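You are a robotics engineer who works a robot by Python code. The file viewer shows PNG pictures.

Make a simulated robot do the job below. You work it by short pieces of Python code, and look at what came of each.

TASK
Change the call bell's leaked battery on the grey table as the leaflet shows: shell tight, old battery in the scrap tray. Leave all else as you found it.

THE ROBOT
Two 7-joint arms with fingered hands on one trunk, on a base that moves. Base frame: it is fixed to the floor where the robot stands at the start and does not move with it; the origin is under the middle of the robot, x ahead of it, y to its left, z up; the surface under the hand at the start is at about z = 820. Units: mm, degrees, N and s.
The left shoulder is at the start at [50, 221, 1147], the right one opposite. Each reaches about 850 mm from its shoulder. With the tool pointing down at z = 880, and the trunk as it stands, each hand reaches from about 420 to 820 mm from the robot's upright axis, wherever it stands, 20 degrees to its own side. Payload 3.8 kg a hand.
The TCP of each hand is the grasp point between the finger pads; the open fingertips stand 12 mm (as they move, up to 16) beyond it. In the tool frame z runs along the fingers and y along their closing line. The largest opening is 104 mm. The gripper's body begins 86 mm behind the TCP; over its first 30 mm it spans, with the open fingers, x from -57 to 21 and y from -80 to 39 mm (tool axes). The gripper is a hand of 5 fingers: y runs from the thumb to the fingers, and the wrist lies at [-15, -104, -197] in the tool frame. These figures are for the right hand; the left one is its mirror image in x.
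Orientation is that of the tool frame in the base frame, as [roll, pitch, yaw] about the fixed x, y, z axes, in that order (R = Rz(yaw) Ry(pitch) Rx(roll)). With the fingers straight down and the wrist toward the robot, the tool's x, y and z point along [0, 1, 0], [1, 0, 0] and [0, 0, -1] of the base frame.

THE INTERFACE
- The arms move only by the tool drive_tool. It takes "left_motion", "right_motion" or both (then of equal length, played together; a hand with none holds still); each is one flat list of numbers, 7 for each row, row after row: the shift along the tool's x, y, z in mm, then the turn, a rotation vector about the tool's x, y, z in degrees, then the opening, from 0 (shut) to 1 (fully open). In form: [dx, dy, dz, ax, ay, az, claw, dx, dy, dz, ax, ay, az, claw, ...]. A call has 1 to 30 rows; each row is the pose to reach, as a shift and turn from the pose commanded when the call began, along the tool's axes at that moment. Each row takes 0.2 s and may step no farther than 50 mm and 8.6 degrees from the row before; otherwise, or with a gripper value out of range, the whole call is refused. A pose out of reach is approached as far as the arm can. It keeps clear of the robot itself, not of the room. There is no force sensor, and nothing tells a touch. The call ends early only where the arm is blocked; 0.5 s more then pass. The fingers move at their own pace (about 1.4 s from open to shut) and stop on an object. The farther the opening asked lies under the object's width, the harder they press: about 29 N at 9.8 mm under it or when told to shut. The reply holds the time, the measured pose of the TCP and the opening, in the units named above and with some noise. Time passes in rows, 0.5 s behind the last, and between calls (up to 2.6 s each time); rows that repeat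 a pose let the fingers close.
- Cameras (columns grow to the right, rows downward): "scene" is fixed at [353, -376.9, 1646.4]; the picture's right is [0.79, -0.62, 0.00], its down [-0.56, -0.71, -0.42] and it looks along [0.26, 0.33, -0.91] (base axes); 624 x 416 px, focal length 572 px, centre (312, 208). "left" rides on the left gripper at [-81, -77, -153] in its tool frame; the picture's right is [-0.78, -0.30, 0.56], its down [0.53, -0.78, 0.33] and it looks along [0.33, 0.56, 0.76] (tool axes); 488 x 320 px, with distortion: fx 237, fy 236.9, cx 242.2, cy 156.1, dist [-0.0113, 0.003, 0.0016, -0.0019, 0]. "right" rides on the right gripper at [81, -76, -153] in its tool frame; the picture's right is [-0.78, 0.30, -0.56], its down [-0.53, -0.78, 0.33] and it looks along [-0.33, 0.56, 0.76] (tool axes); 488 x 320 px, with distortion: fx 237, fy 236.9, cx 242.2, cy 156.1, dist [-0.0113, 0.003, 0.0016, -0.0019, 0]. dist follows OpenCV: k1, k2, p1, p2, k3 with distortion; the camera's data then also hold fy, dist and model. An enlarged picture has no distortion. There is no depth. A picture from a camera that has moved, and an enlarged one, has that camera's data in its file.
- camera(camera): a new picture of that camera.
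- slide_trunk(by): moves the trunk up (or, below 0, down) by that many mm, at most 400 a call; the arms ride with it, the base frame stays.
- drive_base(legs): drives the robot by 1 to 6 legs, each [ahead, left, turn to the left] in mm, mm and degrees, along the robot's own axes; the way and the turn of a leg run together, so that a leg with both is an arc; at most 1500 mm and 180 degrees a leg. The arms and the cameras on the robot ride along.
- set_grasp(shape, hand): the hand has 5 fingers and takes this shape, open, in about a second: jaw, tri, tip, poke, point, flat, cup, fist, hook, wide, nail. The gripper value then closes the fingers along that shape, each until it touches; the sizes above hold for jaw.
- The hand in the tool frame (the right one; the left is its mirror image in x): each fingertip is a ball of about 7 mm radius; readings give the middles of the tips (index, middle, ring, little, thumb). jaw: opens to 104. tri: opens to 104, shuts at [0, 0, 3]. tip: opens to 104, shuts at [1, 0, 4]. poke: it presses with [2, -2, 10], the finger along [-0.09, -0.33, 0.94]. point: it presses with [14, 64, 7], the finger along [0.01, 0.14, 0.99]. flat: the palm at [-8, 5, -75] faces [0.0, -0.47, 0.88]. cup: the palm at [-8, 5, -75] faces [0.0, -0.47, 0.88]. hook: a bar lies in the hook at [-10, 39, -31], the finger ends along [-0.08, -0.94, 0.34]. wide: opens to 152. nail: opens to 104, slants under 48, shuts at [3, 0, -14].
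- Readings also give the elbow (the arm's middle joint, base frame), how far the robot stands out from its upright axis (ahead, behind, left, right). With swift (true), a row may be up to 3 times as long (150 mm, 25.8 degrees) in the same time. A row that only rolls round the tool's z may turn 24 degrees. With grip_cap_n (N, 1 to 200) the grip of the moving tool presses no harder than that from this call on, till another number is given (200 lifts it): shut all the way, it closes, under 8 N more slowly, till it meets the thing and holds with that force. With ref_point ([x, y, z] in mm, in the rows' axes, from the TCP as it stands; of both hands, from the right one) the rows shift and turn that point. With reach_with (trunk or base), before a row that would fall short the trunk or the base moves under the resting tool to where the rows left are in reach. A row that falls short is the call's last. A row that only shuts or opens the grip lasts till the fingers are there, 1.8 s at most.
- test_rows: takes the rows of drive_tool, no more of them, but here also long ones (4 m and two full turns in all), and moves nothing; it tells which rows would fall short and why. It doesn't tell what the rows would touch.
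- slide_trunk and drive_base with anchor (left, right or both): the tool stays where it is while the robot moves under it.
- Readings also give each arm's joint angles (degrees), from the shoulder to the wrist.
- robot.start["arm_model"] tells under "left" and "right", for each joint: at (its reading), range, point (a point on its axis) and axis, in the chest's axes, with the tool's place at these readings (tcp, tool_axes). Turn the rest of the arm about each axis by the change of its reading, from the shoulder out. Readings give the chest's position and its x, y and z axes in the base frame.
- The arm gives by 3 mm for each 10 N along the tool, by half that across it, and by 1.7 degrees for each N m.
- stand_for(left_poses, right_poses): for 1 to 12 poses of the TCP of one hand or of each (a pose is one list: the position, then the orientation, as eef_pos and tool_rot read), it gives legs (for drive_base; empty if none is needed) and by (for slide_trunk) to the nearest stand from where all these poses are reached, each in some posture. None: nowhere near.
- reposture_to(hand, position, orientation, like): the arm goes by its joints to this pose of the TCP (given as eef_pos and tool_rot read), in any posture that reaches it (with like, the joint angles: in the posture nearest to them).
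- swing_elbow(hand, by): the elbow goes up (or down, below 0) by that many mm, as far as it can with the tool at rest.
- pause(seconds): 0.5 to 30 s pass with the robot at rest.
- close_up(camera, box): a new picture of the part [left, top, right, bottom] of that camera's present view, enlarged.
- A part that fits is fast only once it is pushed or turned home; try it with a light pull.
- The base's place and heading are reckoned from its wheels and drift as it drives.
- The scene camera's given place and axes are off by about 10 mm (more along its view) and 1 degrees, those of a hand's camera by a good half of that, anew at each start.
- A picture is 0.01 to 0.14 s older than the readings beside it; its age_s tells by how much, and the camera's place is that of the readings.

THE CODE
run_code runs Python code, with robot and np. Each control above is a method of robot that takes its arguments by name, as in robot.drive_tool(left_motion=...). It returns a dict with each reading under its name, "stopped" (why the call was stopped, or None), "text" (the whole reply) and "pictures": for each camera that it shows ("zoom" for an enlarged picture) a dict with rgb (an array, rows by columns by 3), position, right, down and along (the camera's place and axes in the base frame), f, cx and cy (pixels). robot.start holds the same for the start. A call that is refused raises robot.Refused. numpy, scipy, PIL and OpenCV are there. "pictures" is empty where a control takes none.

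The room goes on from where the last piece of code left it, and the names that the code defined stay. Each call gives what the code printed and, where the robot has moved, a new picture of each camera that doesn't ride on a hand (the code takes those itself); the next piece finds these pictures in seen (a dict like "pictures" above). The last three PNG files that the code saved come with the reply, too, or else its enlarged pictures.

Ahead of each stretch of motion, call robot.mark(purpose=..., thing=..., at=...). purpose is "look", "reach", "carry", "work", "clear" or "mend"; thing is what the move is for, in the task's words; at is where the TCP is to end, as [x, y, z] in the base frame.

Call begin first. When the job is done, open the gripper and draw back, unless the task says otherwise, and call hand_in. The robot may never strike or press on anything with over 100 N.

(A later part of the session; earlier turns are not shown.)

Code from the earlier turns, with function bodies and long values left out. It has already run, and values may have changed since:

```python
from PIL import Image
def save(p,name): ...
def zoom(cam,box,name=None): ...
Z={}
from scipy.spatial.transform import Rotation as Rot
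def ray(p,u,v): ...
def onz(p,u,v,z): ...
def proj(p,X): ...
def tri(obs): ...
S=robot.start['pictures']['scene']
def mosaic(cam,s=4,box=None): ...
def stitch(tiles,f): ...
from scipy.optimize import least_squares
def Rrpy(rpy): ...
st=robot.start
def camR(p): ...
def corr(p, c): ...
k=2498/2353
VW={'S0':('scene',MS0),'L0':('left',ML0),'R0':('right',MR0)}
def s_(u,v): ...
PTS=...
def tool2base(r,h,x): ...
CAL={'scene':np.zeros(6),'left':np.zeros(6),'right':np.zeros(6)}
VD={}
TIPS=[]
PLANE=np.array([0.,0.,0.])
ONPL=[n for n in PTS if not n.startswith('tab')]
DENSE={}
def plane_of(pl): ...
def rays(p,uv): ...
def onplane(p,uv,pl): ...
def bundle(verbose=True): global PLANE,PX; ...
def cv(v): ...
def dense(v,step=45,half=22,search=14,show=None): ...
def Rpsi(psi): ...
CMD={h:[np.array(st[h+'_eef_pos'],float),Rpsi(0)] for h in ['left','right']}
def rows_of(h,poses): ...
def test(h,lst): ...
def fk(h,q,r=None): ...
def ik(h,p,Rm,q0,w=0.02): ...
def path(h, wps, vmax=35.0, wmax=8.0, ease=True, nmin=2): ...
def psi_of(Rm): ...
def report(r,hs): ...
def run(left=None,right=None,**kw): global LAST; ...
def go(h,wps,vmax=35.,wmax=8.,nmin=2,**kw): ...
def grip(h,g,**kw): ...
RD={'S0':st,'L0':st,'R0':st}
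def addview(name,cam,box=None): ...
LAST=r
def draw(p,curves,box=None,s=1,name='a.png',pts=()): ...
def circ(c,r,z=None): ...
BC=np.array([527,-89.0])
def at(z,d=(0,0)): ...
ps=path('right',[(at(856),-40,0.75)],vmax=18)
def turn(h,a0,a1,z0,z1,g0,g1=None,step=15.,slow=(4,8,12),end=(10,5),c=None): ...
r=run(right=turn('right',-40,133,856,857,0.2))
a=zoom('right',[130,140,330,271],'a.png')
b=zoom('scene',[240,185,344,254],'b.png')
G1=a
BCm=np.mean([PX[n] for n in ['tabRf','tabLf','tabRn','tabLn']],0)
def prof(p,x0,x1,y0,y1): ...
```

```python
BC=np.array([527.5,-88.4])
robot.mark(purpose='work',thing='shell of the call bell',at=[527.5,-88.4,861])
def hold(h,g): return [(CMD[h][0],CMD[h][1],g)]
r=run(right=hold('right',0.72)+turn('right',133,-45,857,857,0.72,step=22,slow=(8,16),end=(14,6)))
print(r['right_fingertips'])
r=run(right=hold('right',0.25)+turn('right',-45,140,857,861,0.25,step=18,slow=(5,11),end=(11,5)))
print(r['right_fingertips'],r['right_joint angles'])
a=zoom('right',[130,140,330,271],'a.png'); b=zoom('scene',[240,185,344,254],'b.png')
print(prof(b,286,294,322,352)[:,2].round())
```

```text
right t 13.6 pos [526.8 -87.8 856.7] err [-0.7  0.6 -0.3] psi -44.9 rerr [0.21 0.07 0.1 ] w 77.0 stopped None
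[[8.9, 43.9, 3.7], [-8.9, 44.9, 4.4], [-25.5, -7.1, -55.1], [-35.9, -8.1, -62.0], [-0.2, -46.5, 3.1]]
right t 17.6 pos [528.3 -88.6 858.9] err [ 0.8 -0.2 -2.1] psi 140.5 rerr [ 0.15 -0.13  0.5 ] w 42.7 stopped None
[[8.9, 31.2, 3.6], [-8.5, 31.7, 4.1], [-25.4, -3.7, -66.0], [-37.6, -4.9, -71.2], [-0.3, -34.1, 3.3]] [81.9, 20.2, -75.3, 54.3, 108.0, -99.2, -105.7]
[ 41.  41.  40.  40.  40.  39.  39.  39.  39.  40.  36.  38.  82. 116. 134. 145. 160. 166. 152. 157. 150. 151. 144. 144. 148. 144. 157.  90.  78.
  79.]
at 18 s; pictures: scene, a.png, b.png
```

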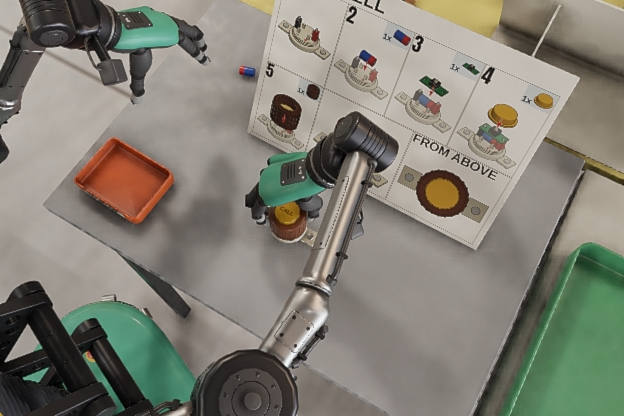

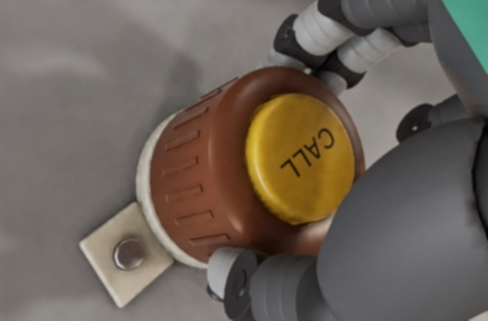

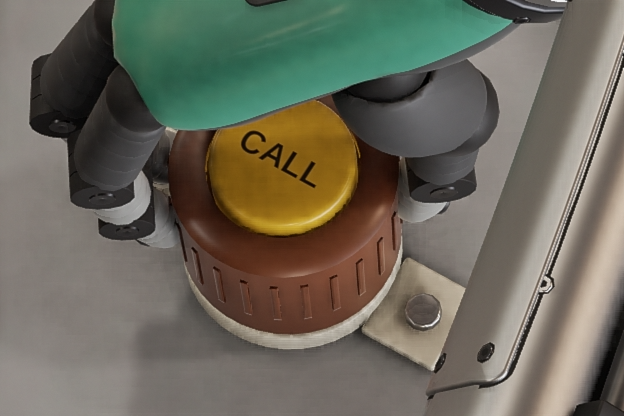

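```python
def stroke(z0,z1,a0=-45,a1=140):
    r=run(right=hold('right',0.72)+turn('right',psi_of(CMD['right'][1]),a0,CMD['right'][0][2],z0,0.72,step=22,slow=(8,16),end=(14,6)))
    r=run(right=hold('right',0.25)+turn('right',a0,a1,z0,z1,0.25,step=18,slow=(5,11),end=(11,5)))
    print(r['right_fingertips'])
    a=zoom('right',[130,140,330,271],'a.png'); b=zoom('scene',[240,185,344,254],'b.png')
    print(prof(b,286,294,322,352)[:,2].round()); return a,b
robot.mark(purpose='work',thing='shell of the call bell',at=[527.5,-88.4,863])
a,b=stroke(858.5,863)
```

```text
right t 21.6 pos [527.6 -88.7 858.3] err [ 0.1 -0.3 -0.2] psi -44.7 rerr [0.28 0.   0.3 ] w 74.4 stopped None
right t 25.4 pos [527.7 -88.7 859.9] err [ 0.2 -0.3 -3.1] psi 140.3 rerr [ 0.08 -0.06  0.3 ] w 42.9 stopped None
[[9.1, 31.3, 3.9], [-9.0, 32.5, 3.3], [-25.0, -4.4, -65.1], [-36.5, -6.2, -69.7], [1.4, -33.3, 3.2]]
[ 42.  42.  41.  41.  40.  40.  41.  39.  38.  40.  79.  80.  89.  93. 113. 142. 160. 165. 152. 156. 149. 149. 142. 141. 145. 140. 153.  89.  79.
  79.]
at 25 s; pictures: scene, a.png, b.png
```

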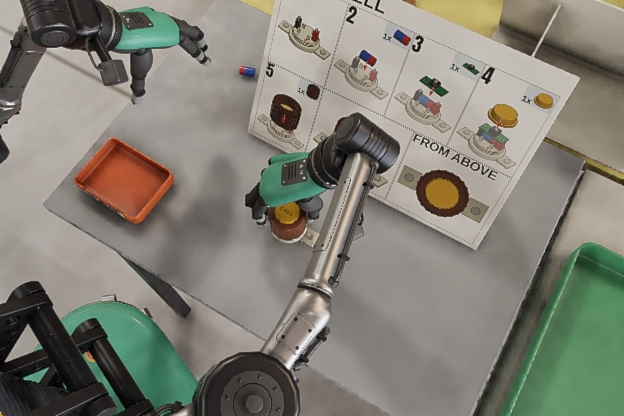

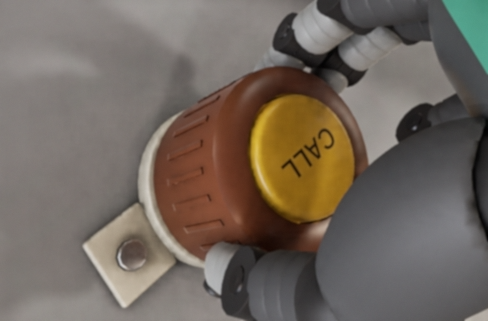

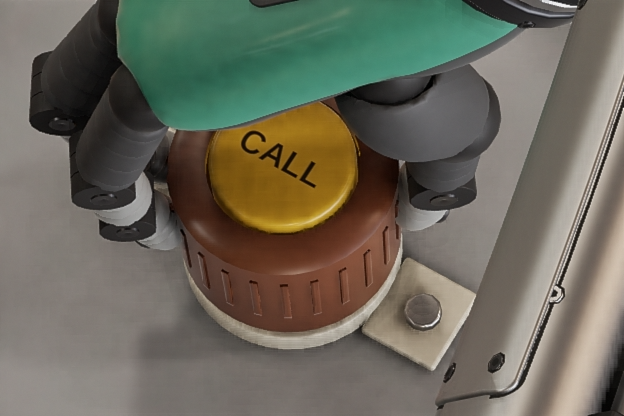

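```python
robot.mark(purpose='work',thing='shell of the call bell',at=[527.5,-88.4,864])
a,b=stroke(859.5,864)
```

```text
right t 29.3 pos [527.3 -87.9 859. ] err [-0.2  0.5 -0.5] psi -45.0 rerr [ 0.28 -0.14  0.  ] w 75.4 stopped None
right t 33.2 pos [525.9 -89.1 864.4] err [-1.6 -0.7  0.4] psi 140.5 rerr [-0.08  0.06  0.5 ] w 42.7 stopped None
[[10.6, 32.2, 3.9], [-9.5, 32.2, 3.7], [-27.3, -4.8, -64.6], [-37.0, -5.0, -69.8], [0.2, -31.8, 3.4]]
[ 41.  42.  40.  48.  78.  74.  81.  75.  85.  87.  93.  99. 103. 117. 134. 152. 162. 165. 150. 155. 147. 148. 139. 139. 144. 138. 152.  87.  77.
  78.]
at 33 s; pictures: scene, a.png, b.png
```

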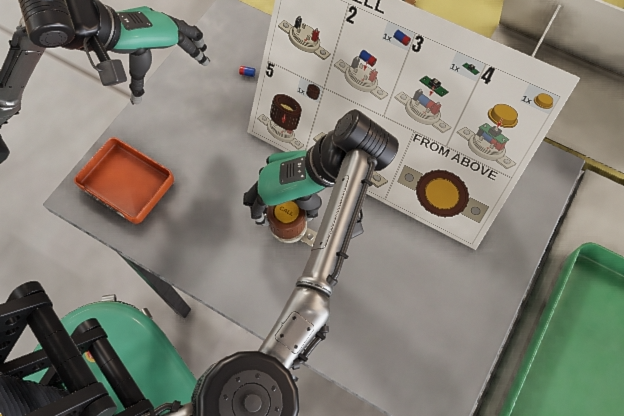

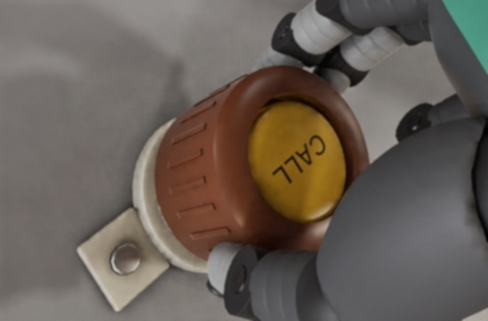

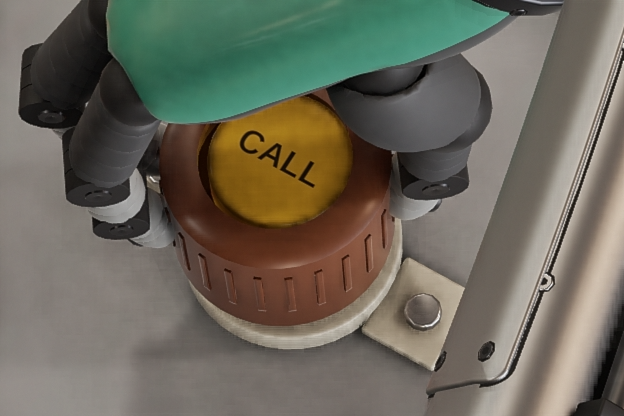

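```python
G4=a; Z['b4']=b; RD['G4']=LAST
robot.mark(purpose='carry',thing='shell of the call bell',at=[528.9,-89.4,922])
d=(1.4,-1.0)
r=run(right=[(at(z,d),Rpsi(140),0.25) for z in (866,871,879,889,900,911,919,922)])
a=zoom('right',[110,120,330,264],'a.png'); b=zoom('scene',[230,160,354,243],'b.png')
```

```text
right t 35.2 pos [528.1 -90.3 922.8] err [-0.8 -0.9  0.8] psi 140.3 rerr [-0.36  0.04  0.3 ] w 42.8 stopped None
at 35 s; pictures: scene, a.png, b.png
```

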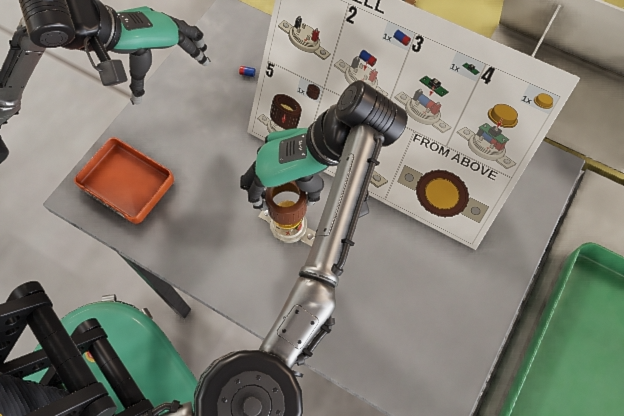

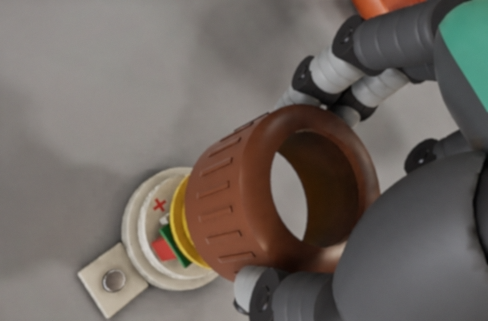

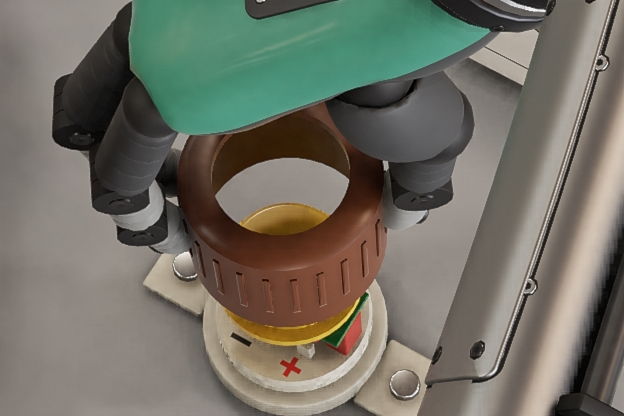

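```python
G5=a; RD['G5']=LAST
Sc=cv('S0')
for uv in [(163,771),(1160,1377),(1310,1470),(2205,605),(1850,1420),(818,0)]: print(onz(Sc,uv[0]*k,uv[1]*k,820.5))
for uv in [(425,518),(655,675),(520,843),(280,680)]: print('tray',onz(Sc,uv[0]*k,uv[1]*k,848))
print('leaf',onplane(Sc,np.array([[1035,0],[2189,292]])*k,PLANE))
VW['Sbat']=('scene',Z['bat']); VW['Lbat']=('left',Z['lb']); VD['Lbat']=VD['L0']
print(onz(cv('Sbat'),240,201,828),onz(cv('Sbat'),355,220,828),onz(cv('Lbat'),227,204,828),onz(cv('Lbat'),264,120,828))
print(onz(cv('L0'),985,353,822))
del VW['Lbat']
NB=np.array([644,181,832.])
test('left',[(NB+[0,0,60],39),(NB,39),(NB+[0,0,80],39),([540,60,920],-40),(at(900),-100),(at(900),-140),(at(900),-159),(at(845),-159)])
print(robot.stand_for(left_poses=[list(NB)+[180,0,129],list(at(845))+[180,0,-69],list(at(900))+[180,0,-69]])['text'])
```

```text
[241.22 189.73 820.5 ]
[ 418.25 -274.59  820.5 ]
[ 441.01 -335.87  820.5 ]
[ 981.09 -301.28  820.5 ]
[ 610.73 -448.08  820.5 ]
[704.21 367.23 820.5 ]
tray [391.69 208.23 848.  ]
tray [428.34  80.69 848.  ]
tray [343.64  50.66 848.  ]
tray [303.45 177.92 848.  ]
leaf [[ 682.35  131.31 1026.23]
 [ 865.66 -247.67 1086.02]]
[640.55 200.7  828.  ] [657.43 180.47 828.  ] [642.06 198.71 828.  ] [658.07 179.32 828.  ]
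[756.62 157.94 822.  ]
left hand would fall short: row 7, 8 (row 7: the arm is stretched; short by 1.0 mm and 18.0 degrees; the last pose is in reach with the trunk moved by -100.0 mm; with reach_with the robot looks for a place from which the rows are in reach)
left fingertips at the last pose, as now bent (base frame): [[471.0, -104.0, 843.0], [476.0, -120.0, 842.0], [481.0, -136.0, 846.0], [489.0, -149.0, 865.0], [582.0, -67.0, 844.0]]
legs: [[150.0, -150.0, 0.0]]
by: 0.0
at 35 s; pictures: scene
```

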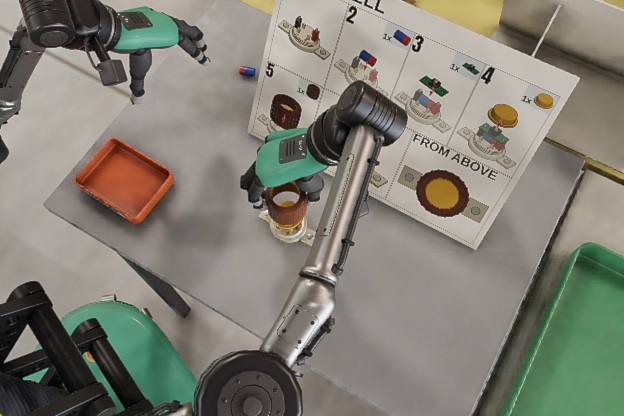

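```python
SH=np.array([590,-232.])
robot.mark(purpose='carry',thing='shell of the call bell',at=[590,-232,846])
ps=path('right',[([555,-160,918],105,0.25),([590,-232,872],60,0.25),([590,-232,852],60,0.25)],vmax=30,wmax=8)
r=run(right=ps+[(np.array([590,-232,z]),Rpsi(60),0.25) for z in (848,846)])
a=zoom('right',[130,140,330,271],'a.png'); 
Z['open']=zoom('scene',[240,175,344,244],'b.png')
u,v=proj(corr(S,CAL['scene']),[590,-232,840])[0]; Z['sh']=zoom('scene',[u-52,v-35,u+52,v+34],'c.png')
```

```text
right t 38.3 pos [ 589.4 -231.8  848.1] err [-0.6  0.2  2.1] psi 60.2 rerr [-0.27 -0.07  0.2 ] w 42.9 stopped None
at 38 s; pictures: scene, a.png, b.png, c.png
```

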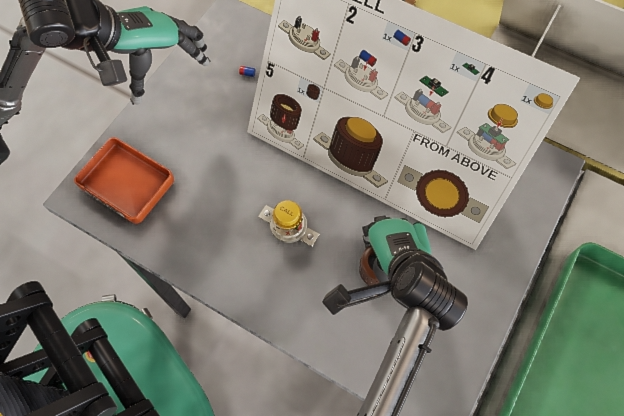

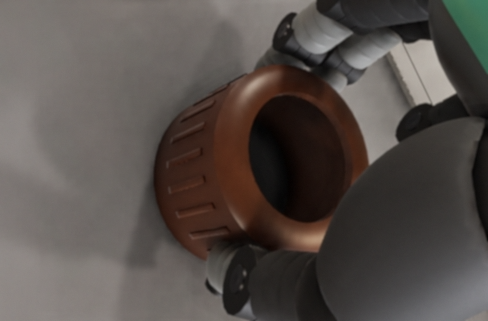

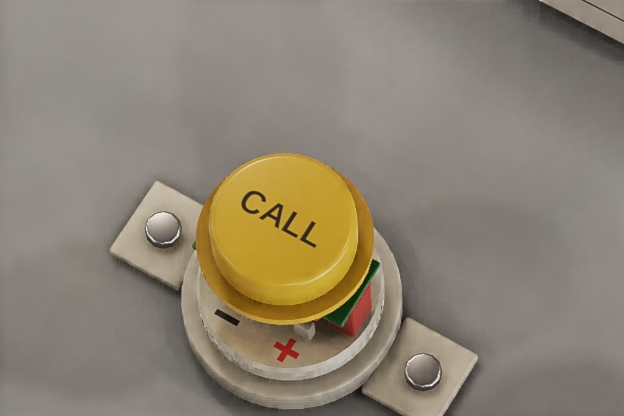

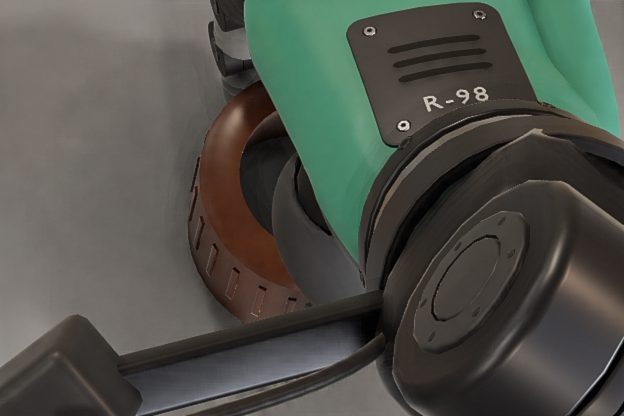

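```python
G6=a; RD['G6']=LAST; VW['Sopen']=('scene',Z['open'])
robot.mark(purpose='clear',thing='shell of the call bell',at=[590,-232,895])
r=run(right=[(np.array([590,-232,847.5]),Rpsi(60),0.72)])
robot.mark(purpose='reach',thing='button of the call bell',at=[527.8,-88.2,878])
r=go('right',[([590,-232,888],58,0.72),([565,-175,908],42,0.65),([527.8,-88.2,903],21,0.55)],vmax=32)
print(r['right_fingertips'])
m=addview('R4','right'); save(m,'a.png')
```

```text
right t 39.0 pos [ 588.7 -233.7  847.3] err [-1.3 -1.7 -0.2] psi 60.2 rerr [-0.27 -0.07  0.2 ] w 53.3 stopped None
right t 41.3 pos [527.9 -87.1 901.8] err [ 0.1  1.1 -1.2] psi 21.0 rerr [-0.09 -0.04 -0.  ] w 55.1 stopped None
[[8.2, 36.4, 4.6], [-8.5, 35.0, 3.8], [-25.1, -7.0, -55.8], [-37.4, -8.2, -63.4], [0.5, -33.2, 3.5]]
at 41 s; pictures: scene, a.png
```

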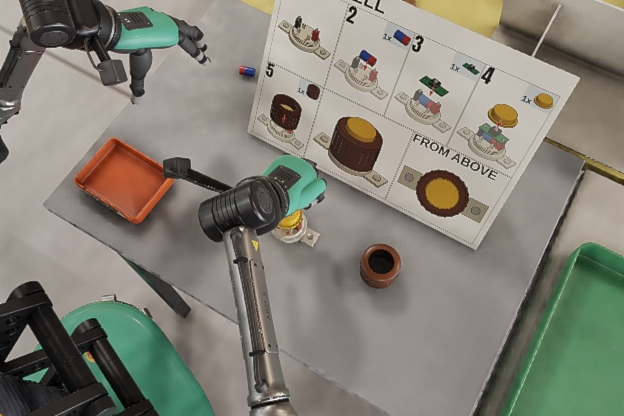

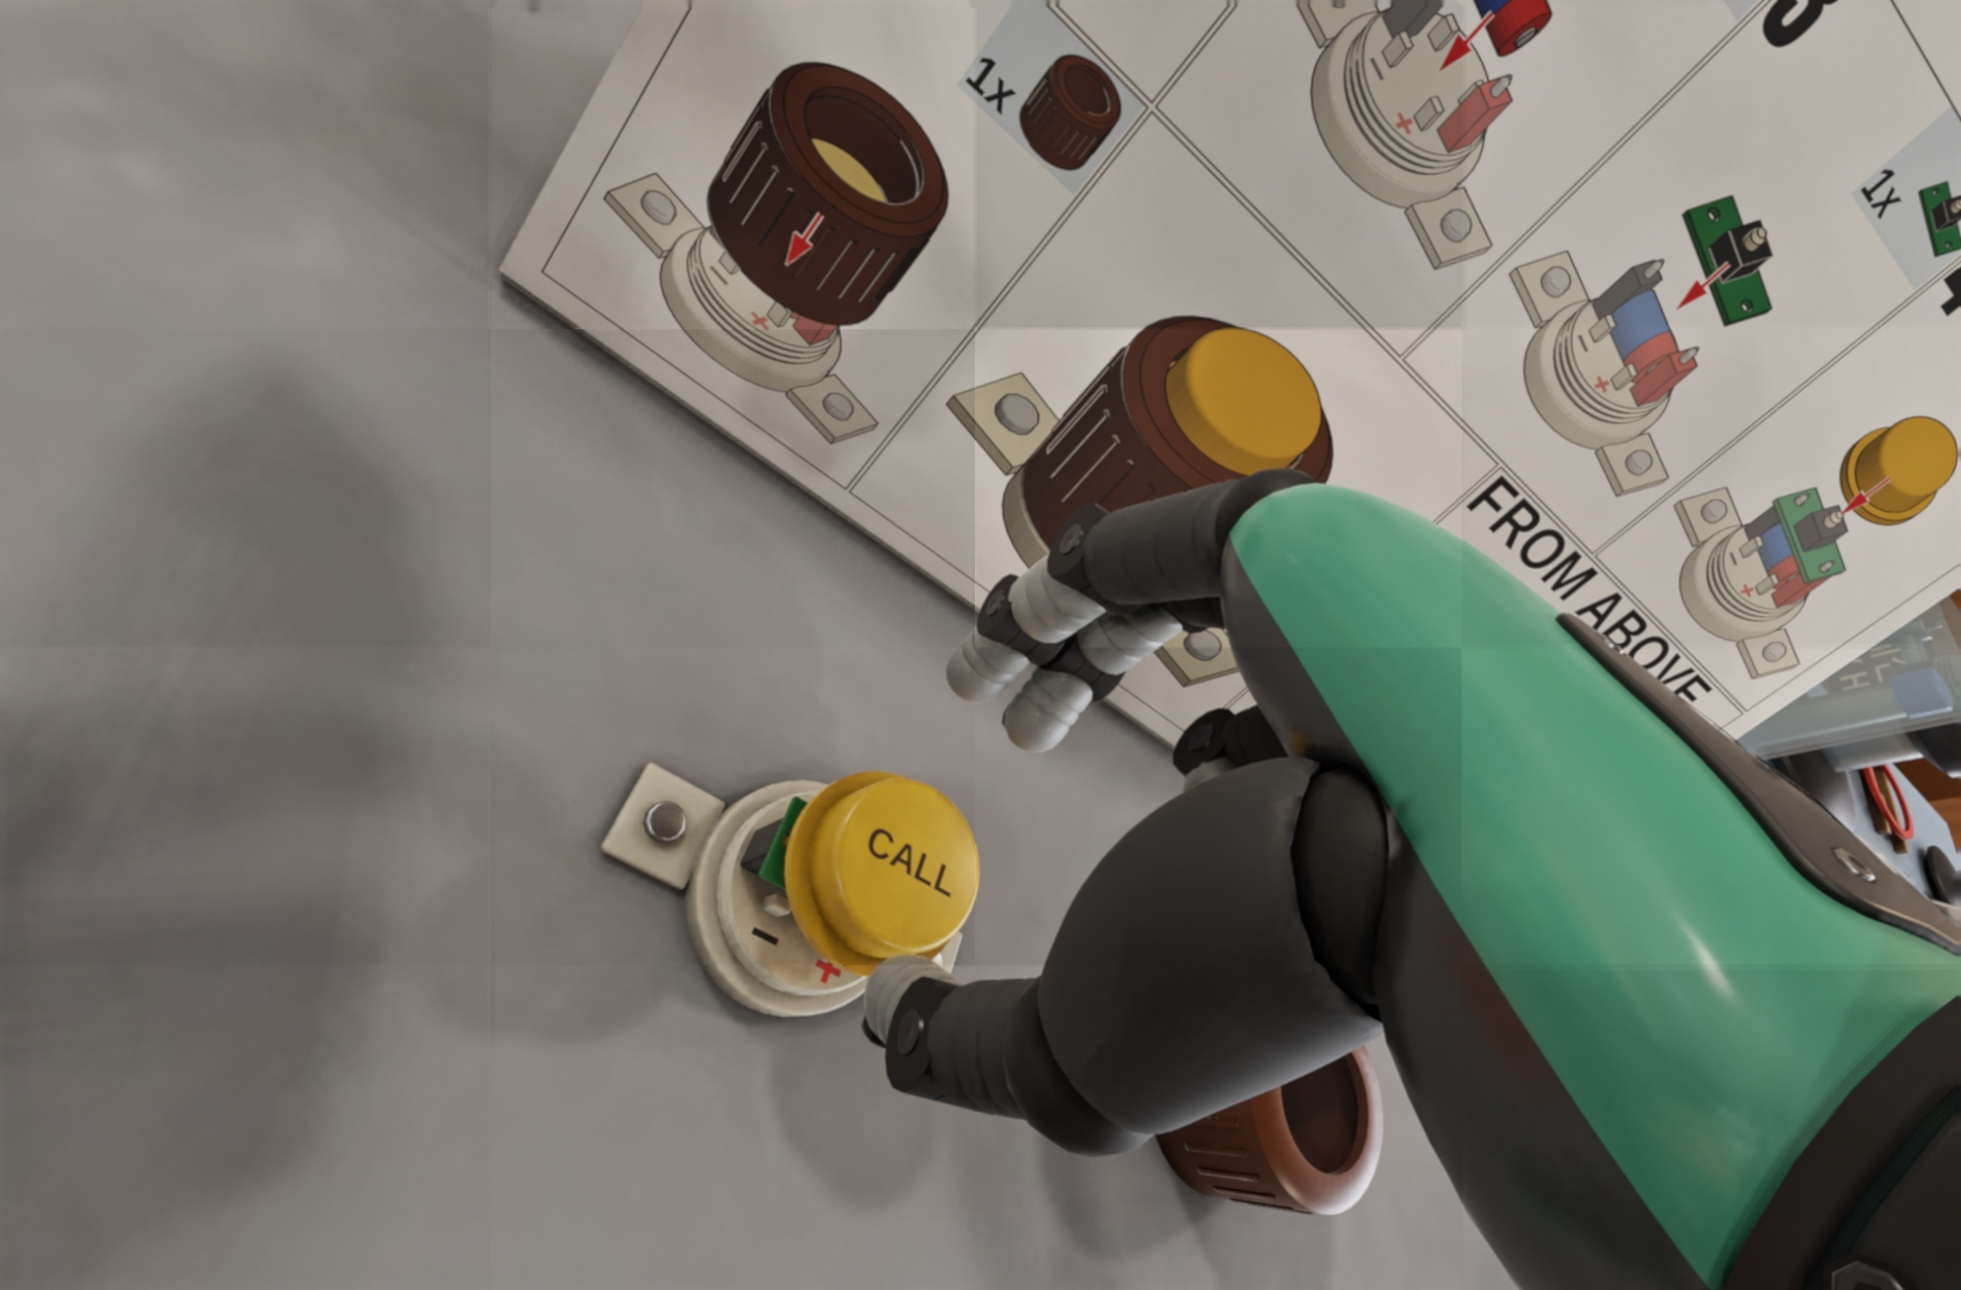

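```python
dense('R4',search=20)
PTS['tabLf'].append(('R4',650,762)); PTS['tabLn'].append(('R4',601,846))
PTS['tabLf'].append(('Sopen',159,180)); PTS['tabLn'].append(('Sopen',109,251))
PTS['minus']=[('R4',765,936),('Sopen',227,317)]; PTS['plus']=[('R4',828,970),('Sopen',286,350),('G5',159.5,205)]
VW['G5']=('right',G5)
PTS['tabRn'].append(('G5',77,273)); PTS['tabRf'].append(('G5',106,318))
PTS['Lb']+= [('R4',951,894),('Sopen',317,247)]
bundle()
BCm=np.mean([PX[n] for n in ['tabRf','tabLf','tabRn','tabLn']],0); print(BCm)
cs=[circ(BCm,28.5,829),circ(BCm,24,836),circ(BCm,18,879),circ(BCm,18,869),circ(BCm,22,868)]
a=draw(cv('R4'),cs,[580,720,1020,1040],2,None); b=draw(cv('Sopen'),cs,[100,96,500,416],2,None)
Image.fromarray(np.hstack([a,b])).save('a.png')
```

```text
R4 121 120 shift [1.82 1.66]
scene [  1.98  -2.21 -11.8   -0.96  -0.36   0.48]
left [-2.65  5.05 -2.48 -0.43 -0.09  0.45]
right [ 0.02 -3.27  3.51  0.41  0.19  0.09]
plane [-0.15 -0.06 12.14]
{'prior': 0.69, 'vd': 0.53, 'tips': 0.88, 'pts': 0.59, 'dL0': 0.5, 'dR0': 0.25, 'dR1': 0.25, 'dR2': 0.68, 'dR4': 0.27, 'lev': 0.27}
tabRf [ 556.31 -130.72  825.12] [0.43 0.42 1.79]
tabLf [520.69 -37.74 823.92] [0.38 0.36 1.39]
tabRn [ 534.56 -138.69  824.19] [0.37 0.39 1.78]
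tabLn [499.15 -46.16 823.75] [0.36 0.37 1.47]
C [524.74 -80.09 881.08] [0.38 0.5  1.59]
Lb [529.55 -99.74 880.26] [0.36 0.37 1.3 ]
minus [509.08 -85.83 838.09] [0.53 0.45 1.68]
plus [ 515.24 -102.68  838.35] [0.45 0.42 1.54]
BL,BR [[ 575.7    88.49  828.4 ]
 [ 726.97 -300.96  828.07]]
[527.68 -88.33 824.25]
at 41 s; pictures: a.png
```

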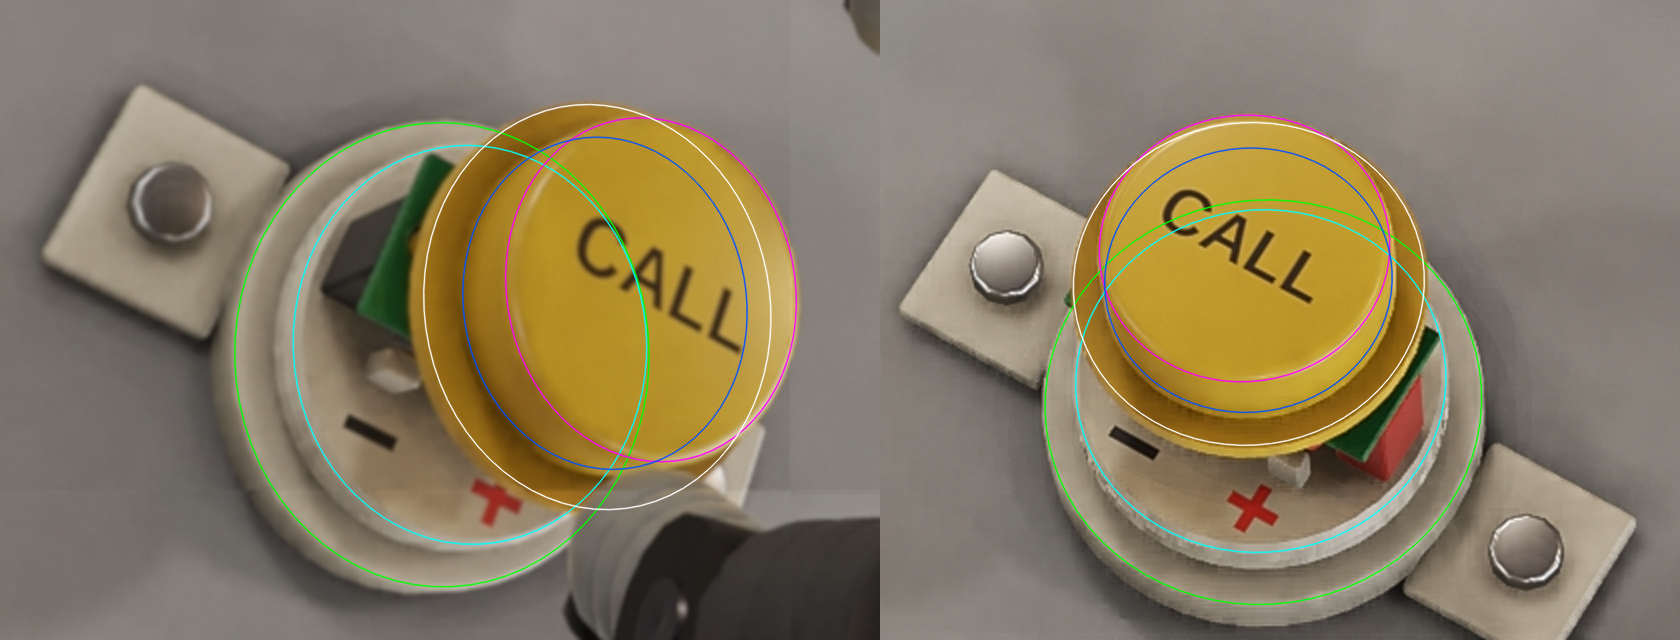

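```python
BC=np.array([527.7,-88.4])
robot.mark(purpose='reach',thing='button of the call bell',at=[527.7,-88.4,879.5])
r=run(right=[(at(z),Rpsi(21),0.52) for z in (896,886,880.5,879.8)]+[(at(879.8),Rpsi(21),0.15)])
print(r['right_fingertips'])
a=zoom('right',[160,160,282,240],'a.png'); b=zoom('scene',[240,175,344,244],'b.png')
```

```text
right t 43.6 pos [527.2 -90.  879.8] err [-0.5 -1.6  0. ] psi 21.1 rerr [-0.13  0.06  0.1 ] w 24.3 stopped None
[[9.1, 21.2, 3.7], [-10.0, 20.8, 3.6], [-25.6, -6.9, -59.6], [-35.7, -7.1, -66.3], [0.0, -21.5, 2.9]]
at 44 s; pictures: scene, a.png, b.png
```

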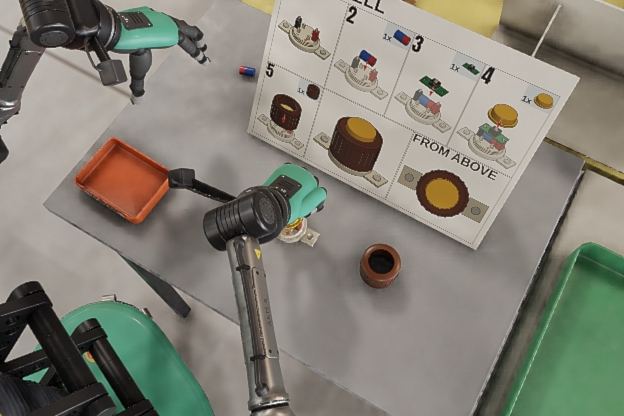

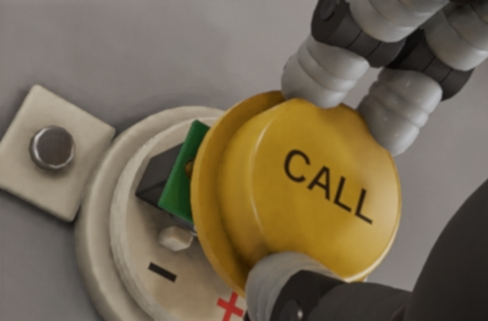

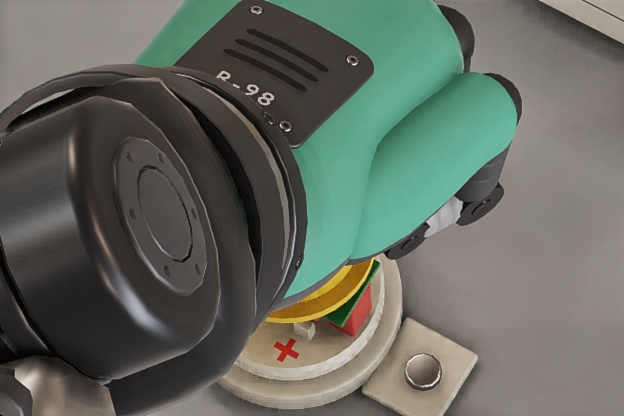

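```python
BT0=a; RD['BT0']=LAST; Z['bt0']=b
robot.mark(purpose='work',thing='button of the call bell',at=[527.7,-88.4,903])
r=run(right=[(at(z),Rpsi(21),0.15) for z in (882,885,889,894,899,903)])
print(r['right_fingertips'])
a=zoom('right',[160,160,282,240],'a.png'); b=zoom('scene',[240,175,344,244],'b.png')
```

```text
right t 45.3 pos [526.8 -87.7 901.9] err [-0.9  0.7 -1.1] psi 21.1 rerr [-0.13  0.06  0.1 ] w 23.6 stopped None
[[8.9, 19.9, 4.1], [-8.7, 20.9, 3.8], [-24.9, -4.1, -65.3], [-37.1, -4.7, -70.7], [-1.7, -22.1, 2.5]]
at 45 s; pictures: scene, a.png, b.png
```

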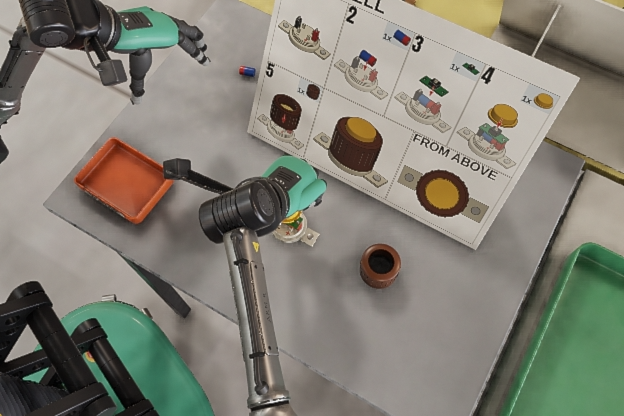

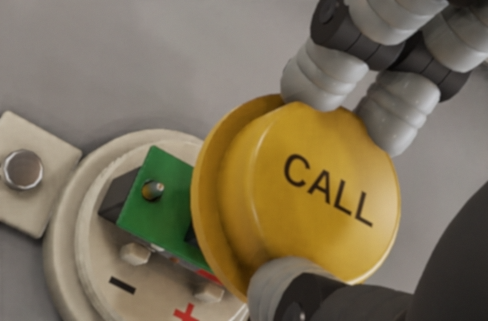

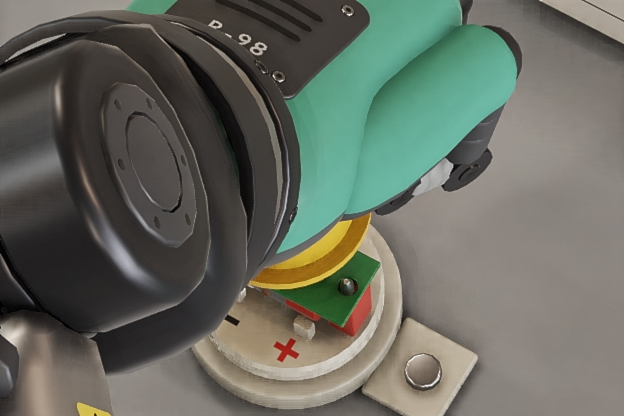

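```python
BT1=a; RD['BT1']=LAST; Z['bt1']=b
BU=np.array([485,-195.])
robot.mark(purpose='carry',thing='button of the call bell',at=[485,-195,836])
ps=path('right',[([505,-145,898],21,0.15),([485,-195,862],21,0.15),([485,-195,843],21,0.15)],vmax=28)
r=run(right=ps+[(np.array([485,-195,z]),Rpsi(21),0.15) for z in (838,835.5)])
a=zoom('right',[160,160,282,240],'a.png'); Z['board']=zoom('scene',[240,185,344,254],'b.png')
u,v=proj(corr(S,CAL['scene']),[590,-232,840])[0]; Z['sh']=zoom('scene',[u-52,v-35,u+52,v+34],'c.png')
```

```text
right t 47.5 pos [ 485.1 -195.2  836.3] err [ 0.1 -0.2  0.8] psi 21.1 rerr [-0.02 -0.22  0.1 ] w 24.1 stopped None
at 48 s; pictures: scene, a.png, b.png, c.png
```

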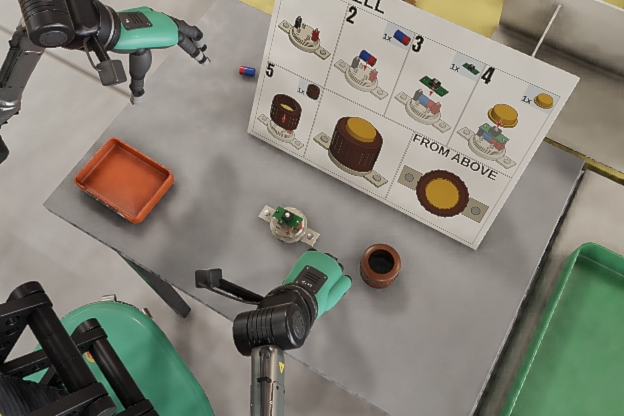

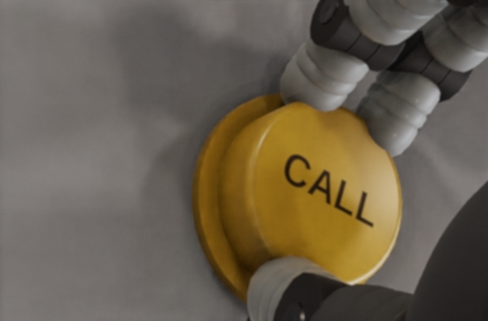

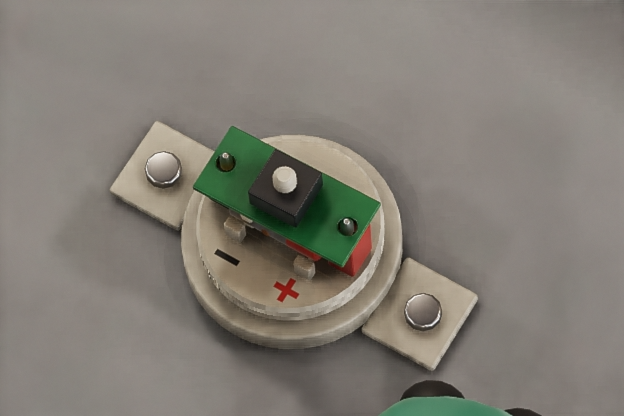

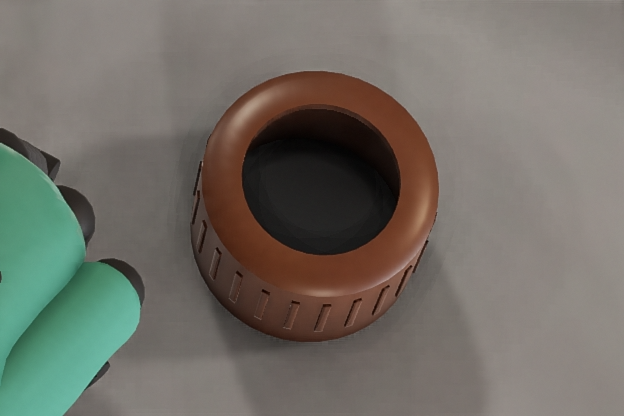

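```python
BT2=a; RD['BT2']=LAST
VW['Sbd']=('scene',Z['board']); VW['BT1']=('right',BT1); RD['BT1']=RD['BT1']
robot.mark(purpose='clear',thing='button of the call bell',at=[485,-195,870])
r=grip('right',0.5)
robot.mark(purpose='reach',thing='board of the call bell',at=[527.7,-88.4,861])
r=go('right',[([485,-195,866],21,0.5),([505,-145,897],21,0.42),(at(890),21,0.34)],vmax=30)
print(r['right_fingertips'])
a=zoom('right',[145,165,267,245],'a.png'); b=zoom('scene',[240,185,344,254],'b.png')
u,v=proj(corr(S,CAL['scene']),[485,-195,830])[0]; Z['bu']=zoom('scene',[u-52,v-35,u+52,v+34],'c.png')
```

```text
right t 49.2 pos [ 483.9 -195.   835.3] err [-1.1  0.  -0.2] psi 21.1 rerr [-0.09 -0.04  0.1 ] w 51.8 stopped None
right t 51.1 pos [526.1 -88.5 888.9] err [-1.6 -0.1 -1.1] psi 21.1 rerr [-0.19 -0.07  0.1 ] w 35.7 stopped None
[[9.0, 24.2, 3.8], [-8.9, 24.0, 4.9], [-25.8, -7.1, -55.3], [-36.7, -8.9, -62.2], [-0.1, -25.0, 2.9]]
at 51 s; pictures: scene, a.png, b.png, c.png
```

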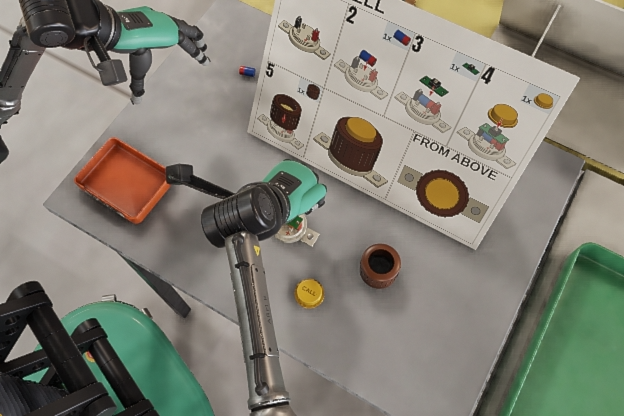

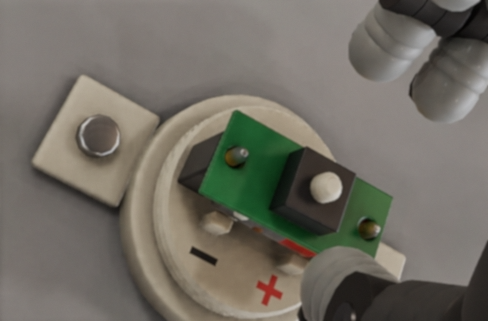

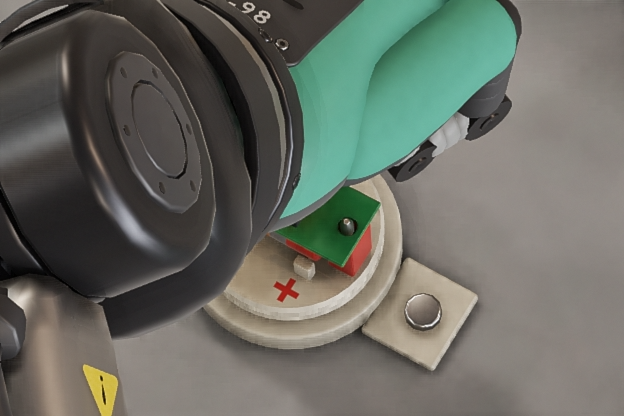

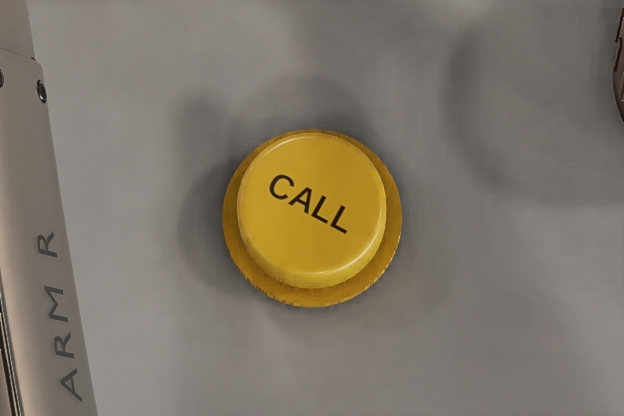

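```python
import inspect
VW['R5']=('right',a); RD['R5']=LAST; VW['BT0']=('right',BT0)
PTS['tabLf']+=[('R5',81,74),('BT0',36,84),('Sbd',158.5,121)]; PTS['tabLn']+=[('R5',31.5,162.5),('Sbd',109,191)]
PTS['minus']+=[('R5',204,256),('BT1',122,286),('BT0',162,272),('Sbd',227,257.5)]; PTS['plus']+=[('R5',269.5,290.5),('Sbd',286,290.5)]
PTS['bLf']=[('R5',234.5,110),('Sbd',233,126),('BT1',152,146)]
PTS['bLn']=[('R5',198,193),('Sbd',193,188),('BT1',116,224)]
PTS['bRf']=[('R5',392.5,197),('Sbd',381,203.5)]
PTS['stem']=[('R5',327,186),('Sbd',284.5,178)]
PTS['scL']=[('R5',100,134.5),('Sbd',163,167),('BT1',23,169),('BT0',53,146),('R4',666,820),('R2',673,997),('R1',253,903.5)]
def bundle(verbose=True):
    global PLANE,PX
    views=[v for v in VW if VW[v][0]!='scene']
    names=[n for n in PTS if n not in ONPL]
    X0=[PX[n] if n in PX else tri([(cv(a),u,v) for a,u,v in PTS[n]])[0] for n in names]
    x0=np.concatenate([CAL['scene'],CAL['left'],CAL['right'],PLANE]+[VD.get(v,np.zeros(6)) for v in views]+X0)
    nv=len(views)
    def unpack(x):
        return {'scene':x[:6],'left':x[6:12],'right':x[12:18]},x[18:21],{v:x[21+6*i:27+6*i] for i,v in enumerate(views)},{n:x[21+6*nv+3*i:24+6*nv+3*i] for i,n in enumerate(names)}
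    def res(x,detail=False):
        cal,pl,vd,P=unpack(x)
        C={v:corr(VW[v][1],cal[VW[v][0]]+vd.get(v,0)) for v in VW}
        D={}
        D['prior']=np.concatenate([cal['scene']/[8,8,14,.8,.8,.8],cal['left']/[4,4,6,.5,.5,.5],cal['right']/[4,4,6,.5,.5,.5]])
        D['vd']=np.concatenate([vd[v]/[.7,.7,.7,.15,.15,.15] for v in views])
        D['tips']=np.concatenate([(proj(C[v],X)[0]-[u,w])/s for v,X,u,w,s in TIPS])
        o=[]
        for n in PTS:
            if n in ONPL: X=onplane(C['S0'],np.array(PTS[n][0][1:]),pl)[0]; ob=PTS[n][1:]
            else: X=P[n]; ob=PTS[n]
            for a,u,v in ob: o.append((proj(C[a],X)[0]-[u,v])/1.3)
        D['pts']=np.concatenate(o)
        for v,(su,vu) in DENSE.items():
            D['d'+v]=((proj(C[v],onplane(C['S0'],su,pl))-vu)/(0.5*max(1,np.sqrt(len(su)/30)))).ravel()
        a=onplane(C['S0'],np.array([PTS['iBL'][0][1:],PTS['iBR'][0][1:]]),pl)
        D['lev']=np.array([(a[0,2]-a[1,2])/0.7])
        if detail: return D
        return np.concatenate(list(D.values()))
    s=least_squares(res,x0,loss='soft_l1',f_scale=2.,x_scale='jac',max_nfev=15)
    cal,pl,vd,P=unpack(s.x); CAL.update(cal); PLANE=pl; VD.update(vd); PX=P
    if verbose:
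        for c in cal: print(c,cal[c])
        print({a:round(float(np.sqrt(np.mean(b**2))),2) for a,b in res(s.x,True).items()})
        for i,n in enumerate(names): print(n,P[n])
def fb(v,h,tips):
    for i,uv in tips.items(): TIPS.append((v,tool2base(RD[v],h,RD[v][h+'_fingertips'][i])[0],uv[0],uv[1],6.))
fb('R5','right',{0:(381,48),1:(443,90)}); fb('R4','right',{0:(975,672),1:(1033,722)})
bundle()
for v in ['R4','R5','BT0','BT1']: print(v,VD[v], camR(VW[v][1])@VD[v][:3])
```

```text
scene [  0.84  -1.58 -13.2   -0.96  -0.28   0.62]
left [-2.66  5.69 -1.59 -0.31 -0.06  0.51]
right [-0.69 -2.79  4.03  0.35  0.24  0.2 ]
{'prior': 0.71, 'vd': 0.42, 'tips': 0.7, 'pts': 0.73, 'dL0': 0.51, 'dR0': 0.25, 'dR1': 0.26, 'dR2': 0.68, 'dR4': 0.27, 'lev': 0.18}
tabRf [ 556.15 -131.    823.11]
tabLf [520.78 -37.6  822.08]
tabRn [ 534.28 -138.97  822.25]
tabLn [498.97 -45.92 821.9 ]
C [524.59 -80.13 879.27]
Lb [529.4  -99.78 878.66]
minus [508.91 -85.79 836.39]
plus [ 515.13 -102.68  836.6 ]
bLf [528.45 -64.35 854.29]
bLn [510.18 -71.51 853.82]
bRf [ 544.87 -105.19  854.99]
stem [527.57 -88.23 865.67]
scL [513.34 -50.98 825.38]
R4 [-0.43 -0.41  0.29  0.07  0.03  0.04] [ 0.17  0.55 -0.33]
R5 [ 0.13  0.3   0.5  -0.07  0.06  0.02] [ 0.23 -0.37 -0.4 ]
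BT0 [-0.23 -0.18 -0.17  0.03 -0.06 -0.01] [-0.14  0.3   0.06]
BT1 [ 0.6   0.13  0.05 -0.01  0.11 -0.03] [ 0.3  -0.48  0.25]
at 51 s; pictures: none, as the robot has not moved
```

```python
def sph(p,X,r=7):
    d=X-np.array(p['position']); d/=np.linalg.norm(d); e1=np.cross(d,[0,0,1.]); e1/=np.linalg.norm(e1); e2=np.cross(d,e1)
    a=np.linspace(0,2*np.pi,49); return X+r*(np.outer(np.cos(a),e1)+np.outer(np.sin(a),e2))
def tipsph(p,r,h,idx=(0,1,4)): return [sph(p,tool2base(r,h,r[h+'_fingertips'][i])[0]) for i in idx]
i1=draw(cv('Sb2'),tipsph(cv('Sb2'),RD['R2'],'right'),[0,0,624,300],1.5,None)
i2=draw(cv('Sb3'),tipsph(cv('Sb3'),RD['R3'],'right'),[0,30,624,330],1.5,None)
Image.fromarray(np.vstack([i1,i2])).save('a.png')
draw(cv('R5'),tipsph(cv('R5'),RD['R5'],'right'),None,2,'b.png')
i1=draw(cv('S0'),tipsph(cv('S0'),st,'left'),[480,150,900,460],2,None)
i2=draw(cv('L0'),tipsph(cv('L0'),st,'left'),[760,480,1180,1180],620/700,None)
Image.fromarray(np.hstack([i1,i2])).save('c.png')
```

```text
at 51 s; pictures: a.png, b.png, c.png
```

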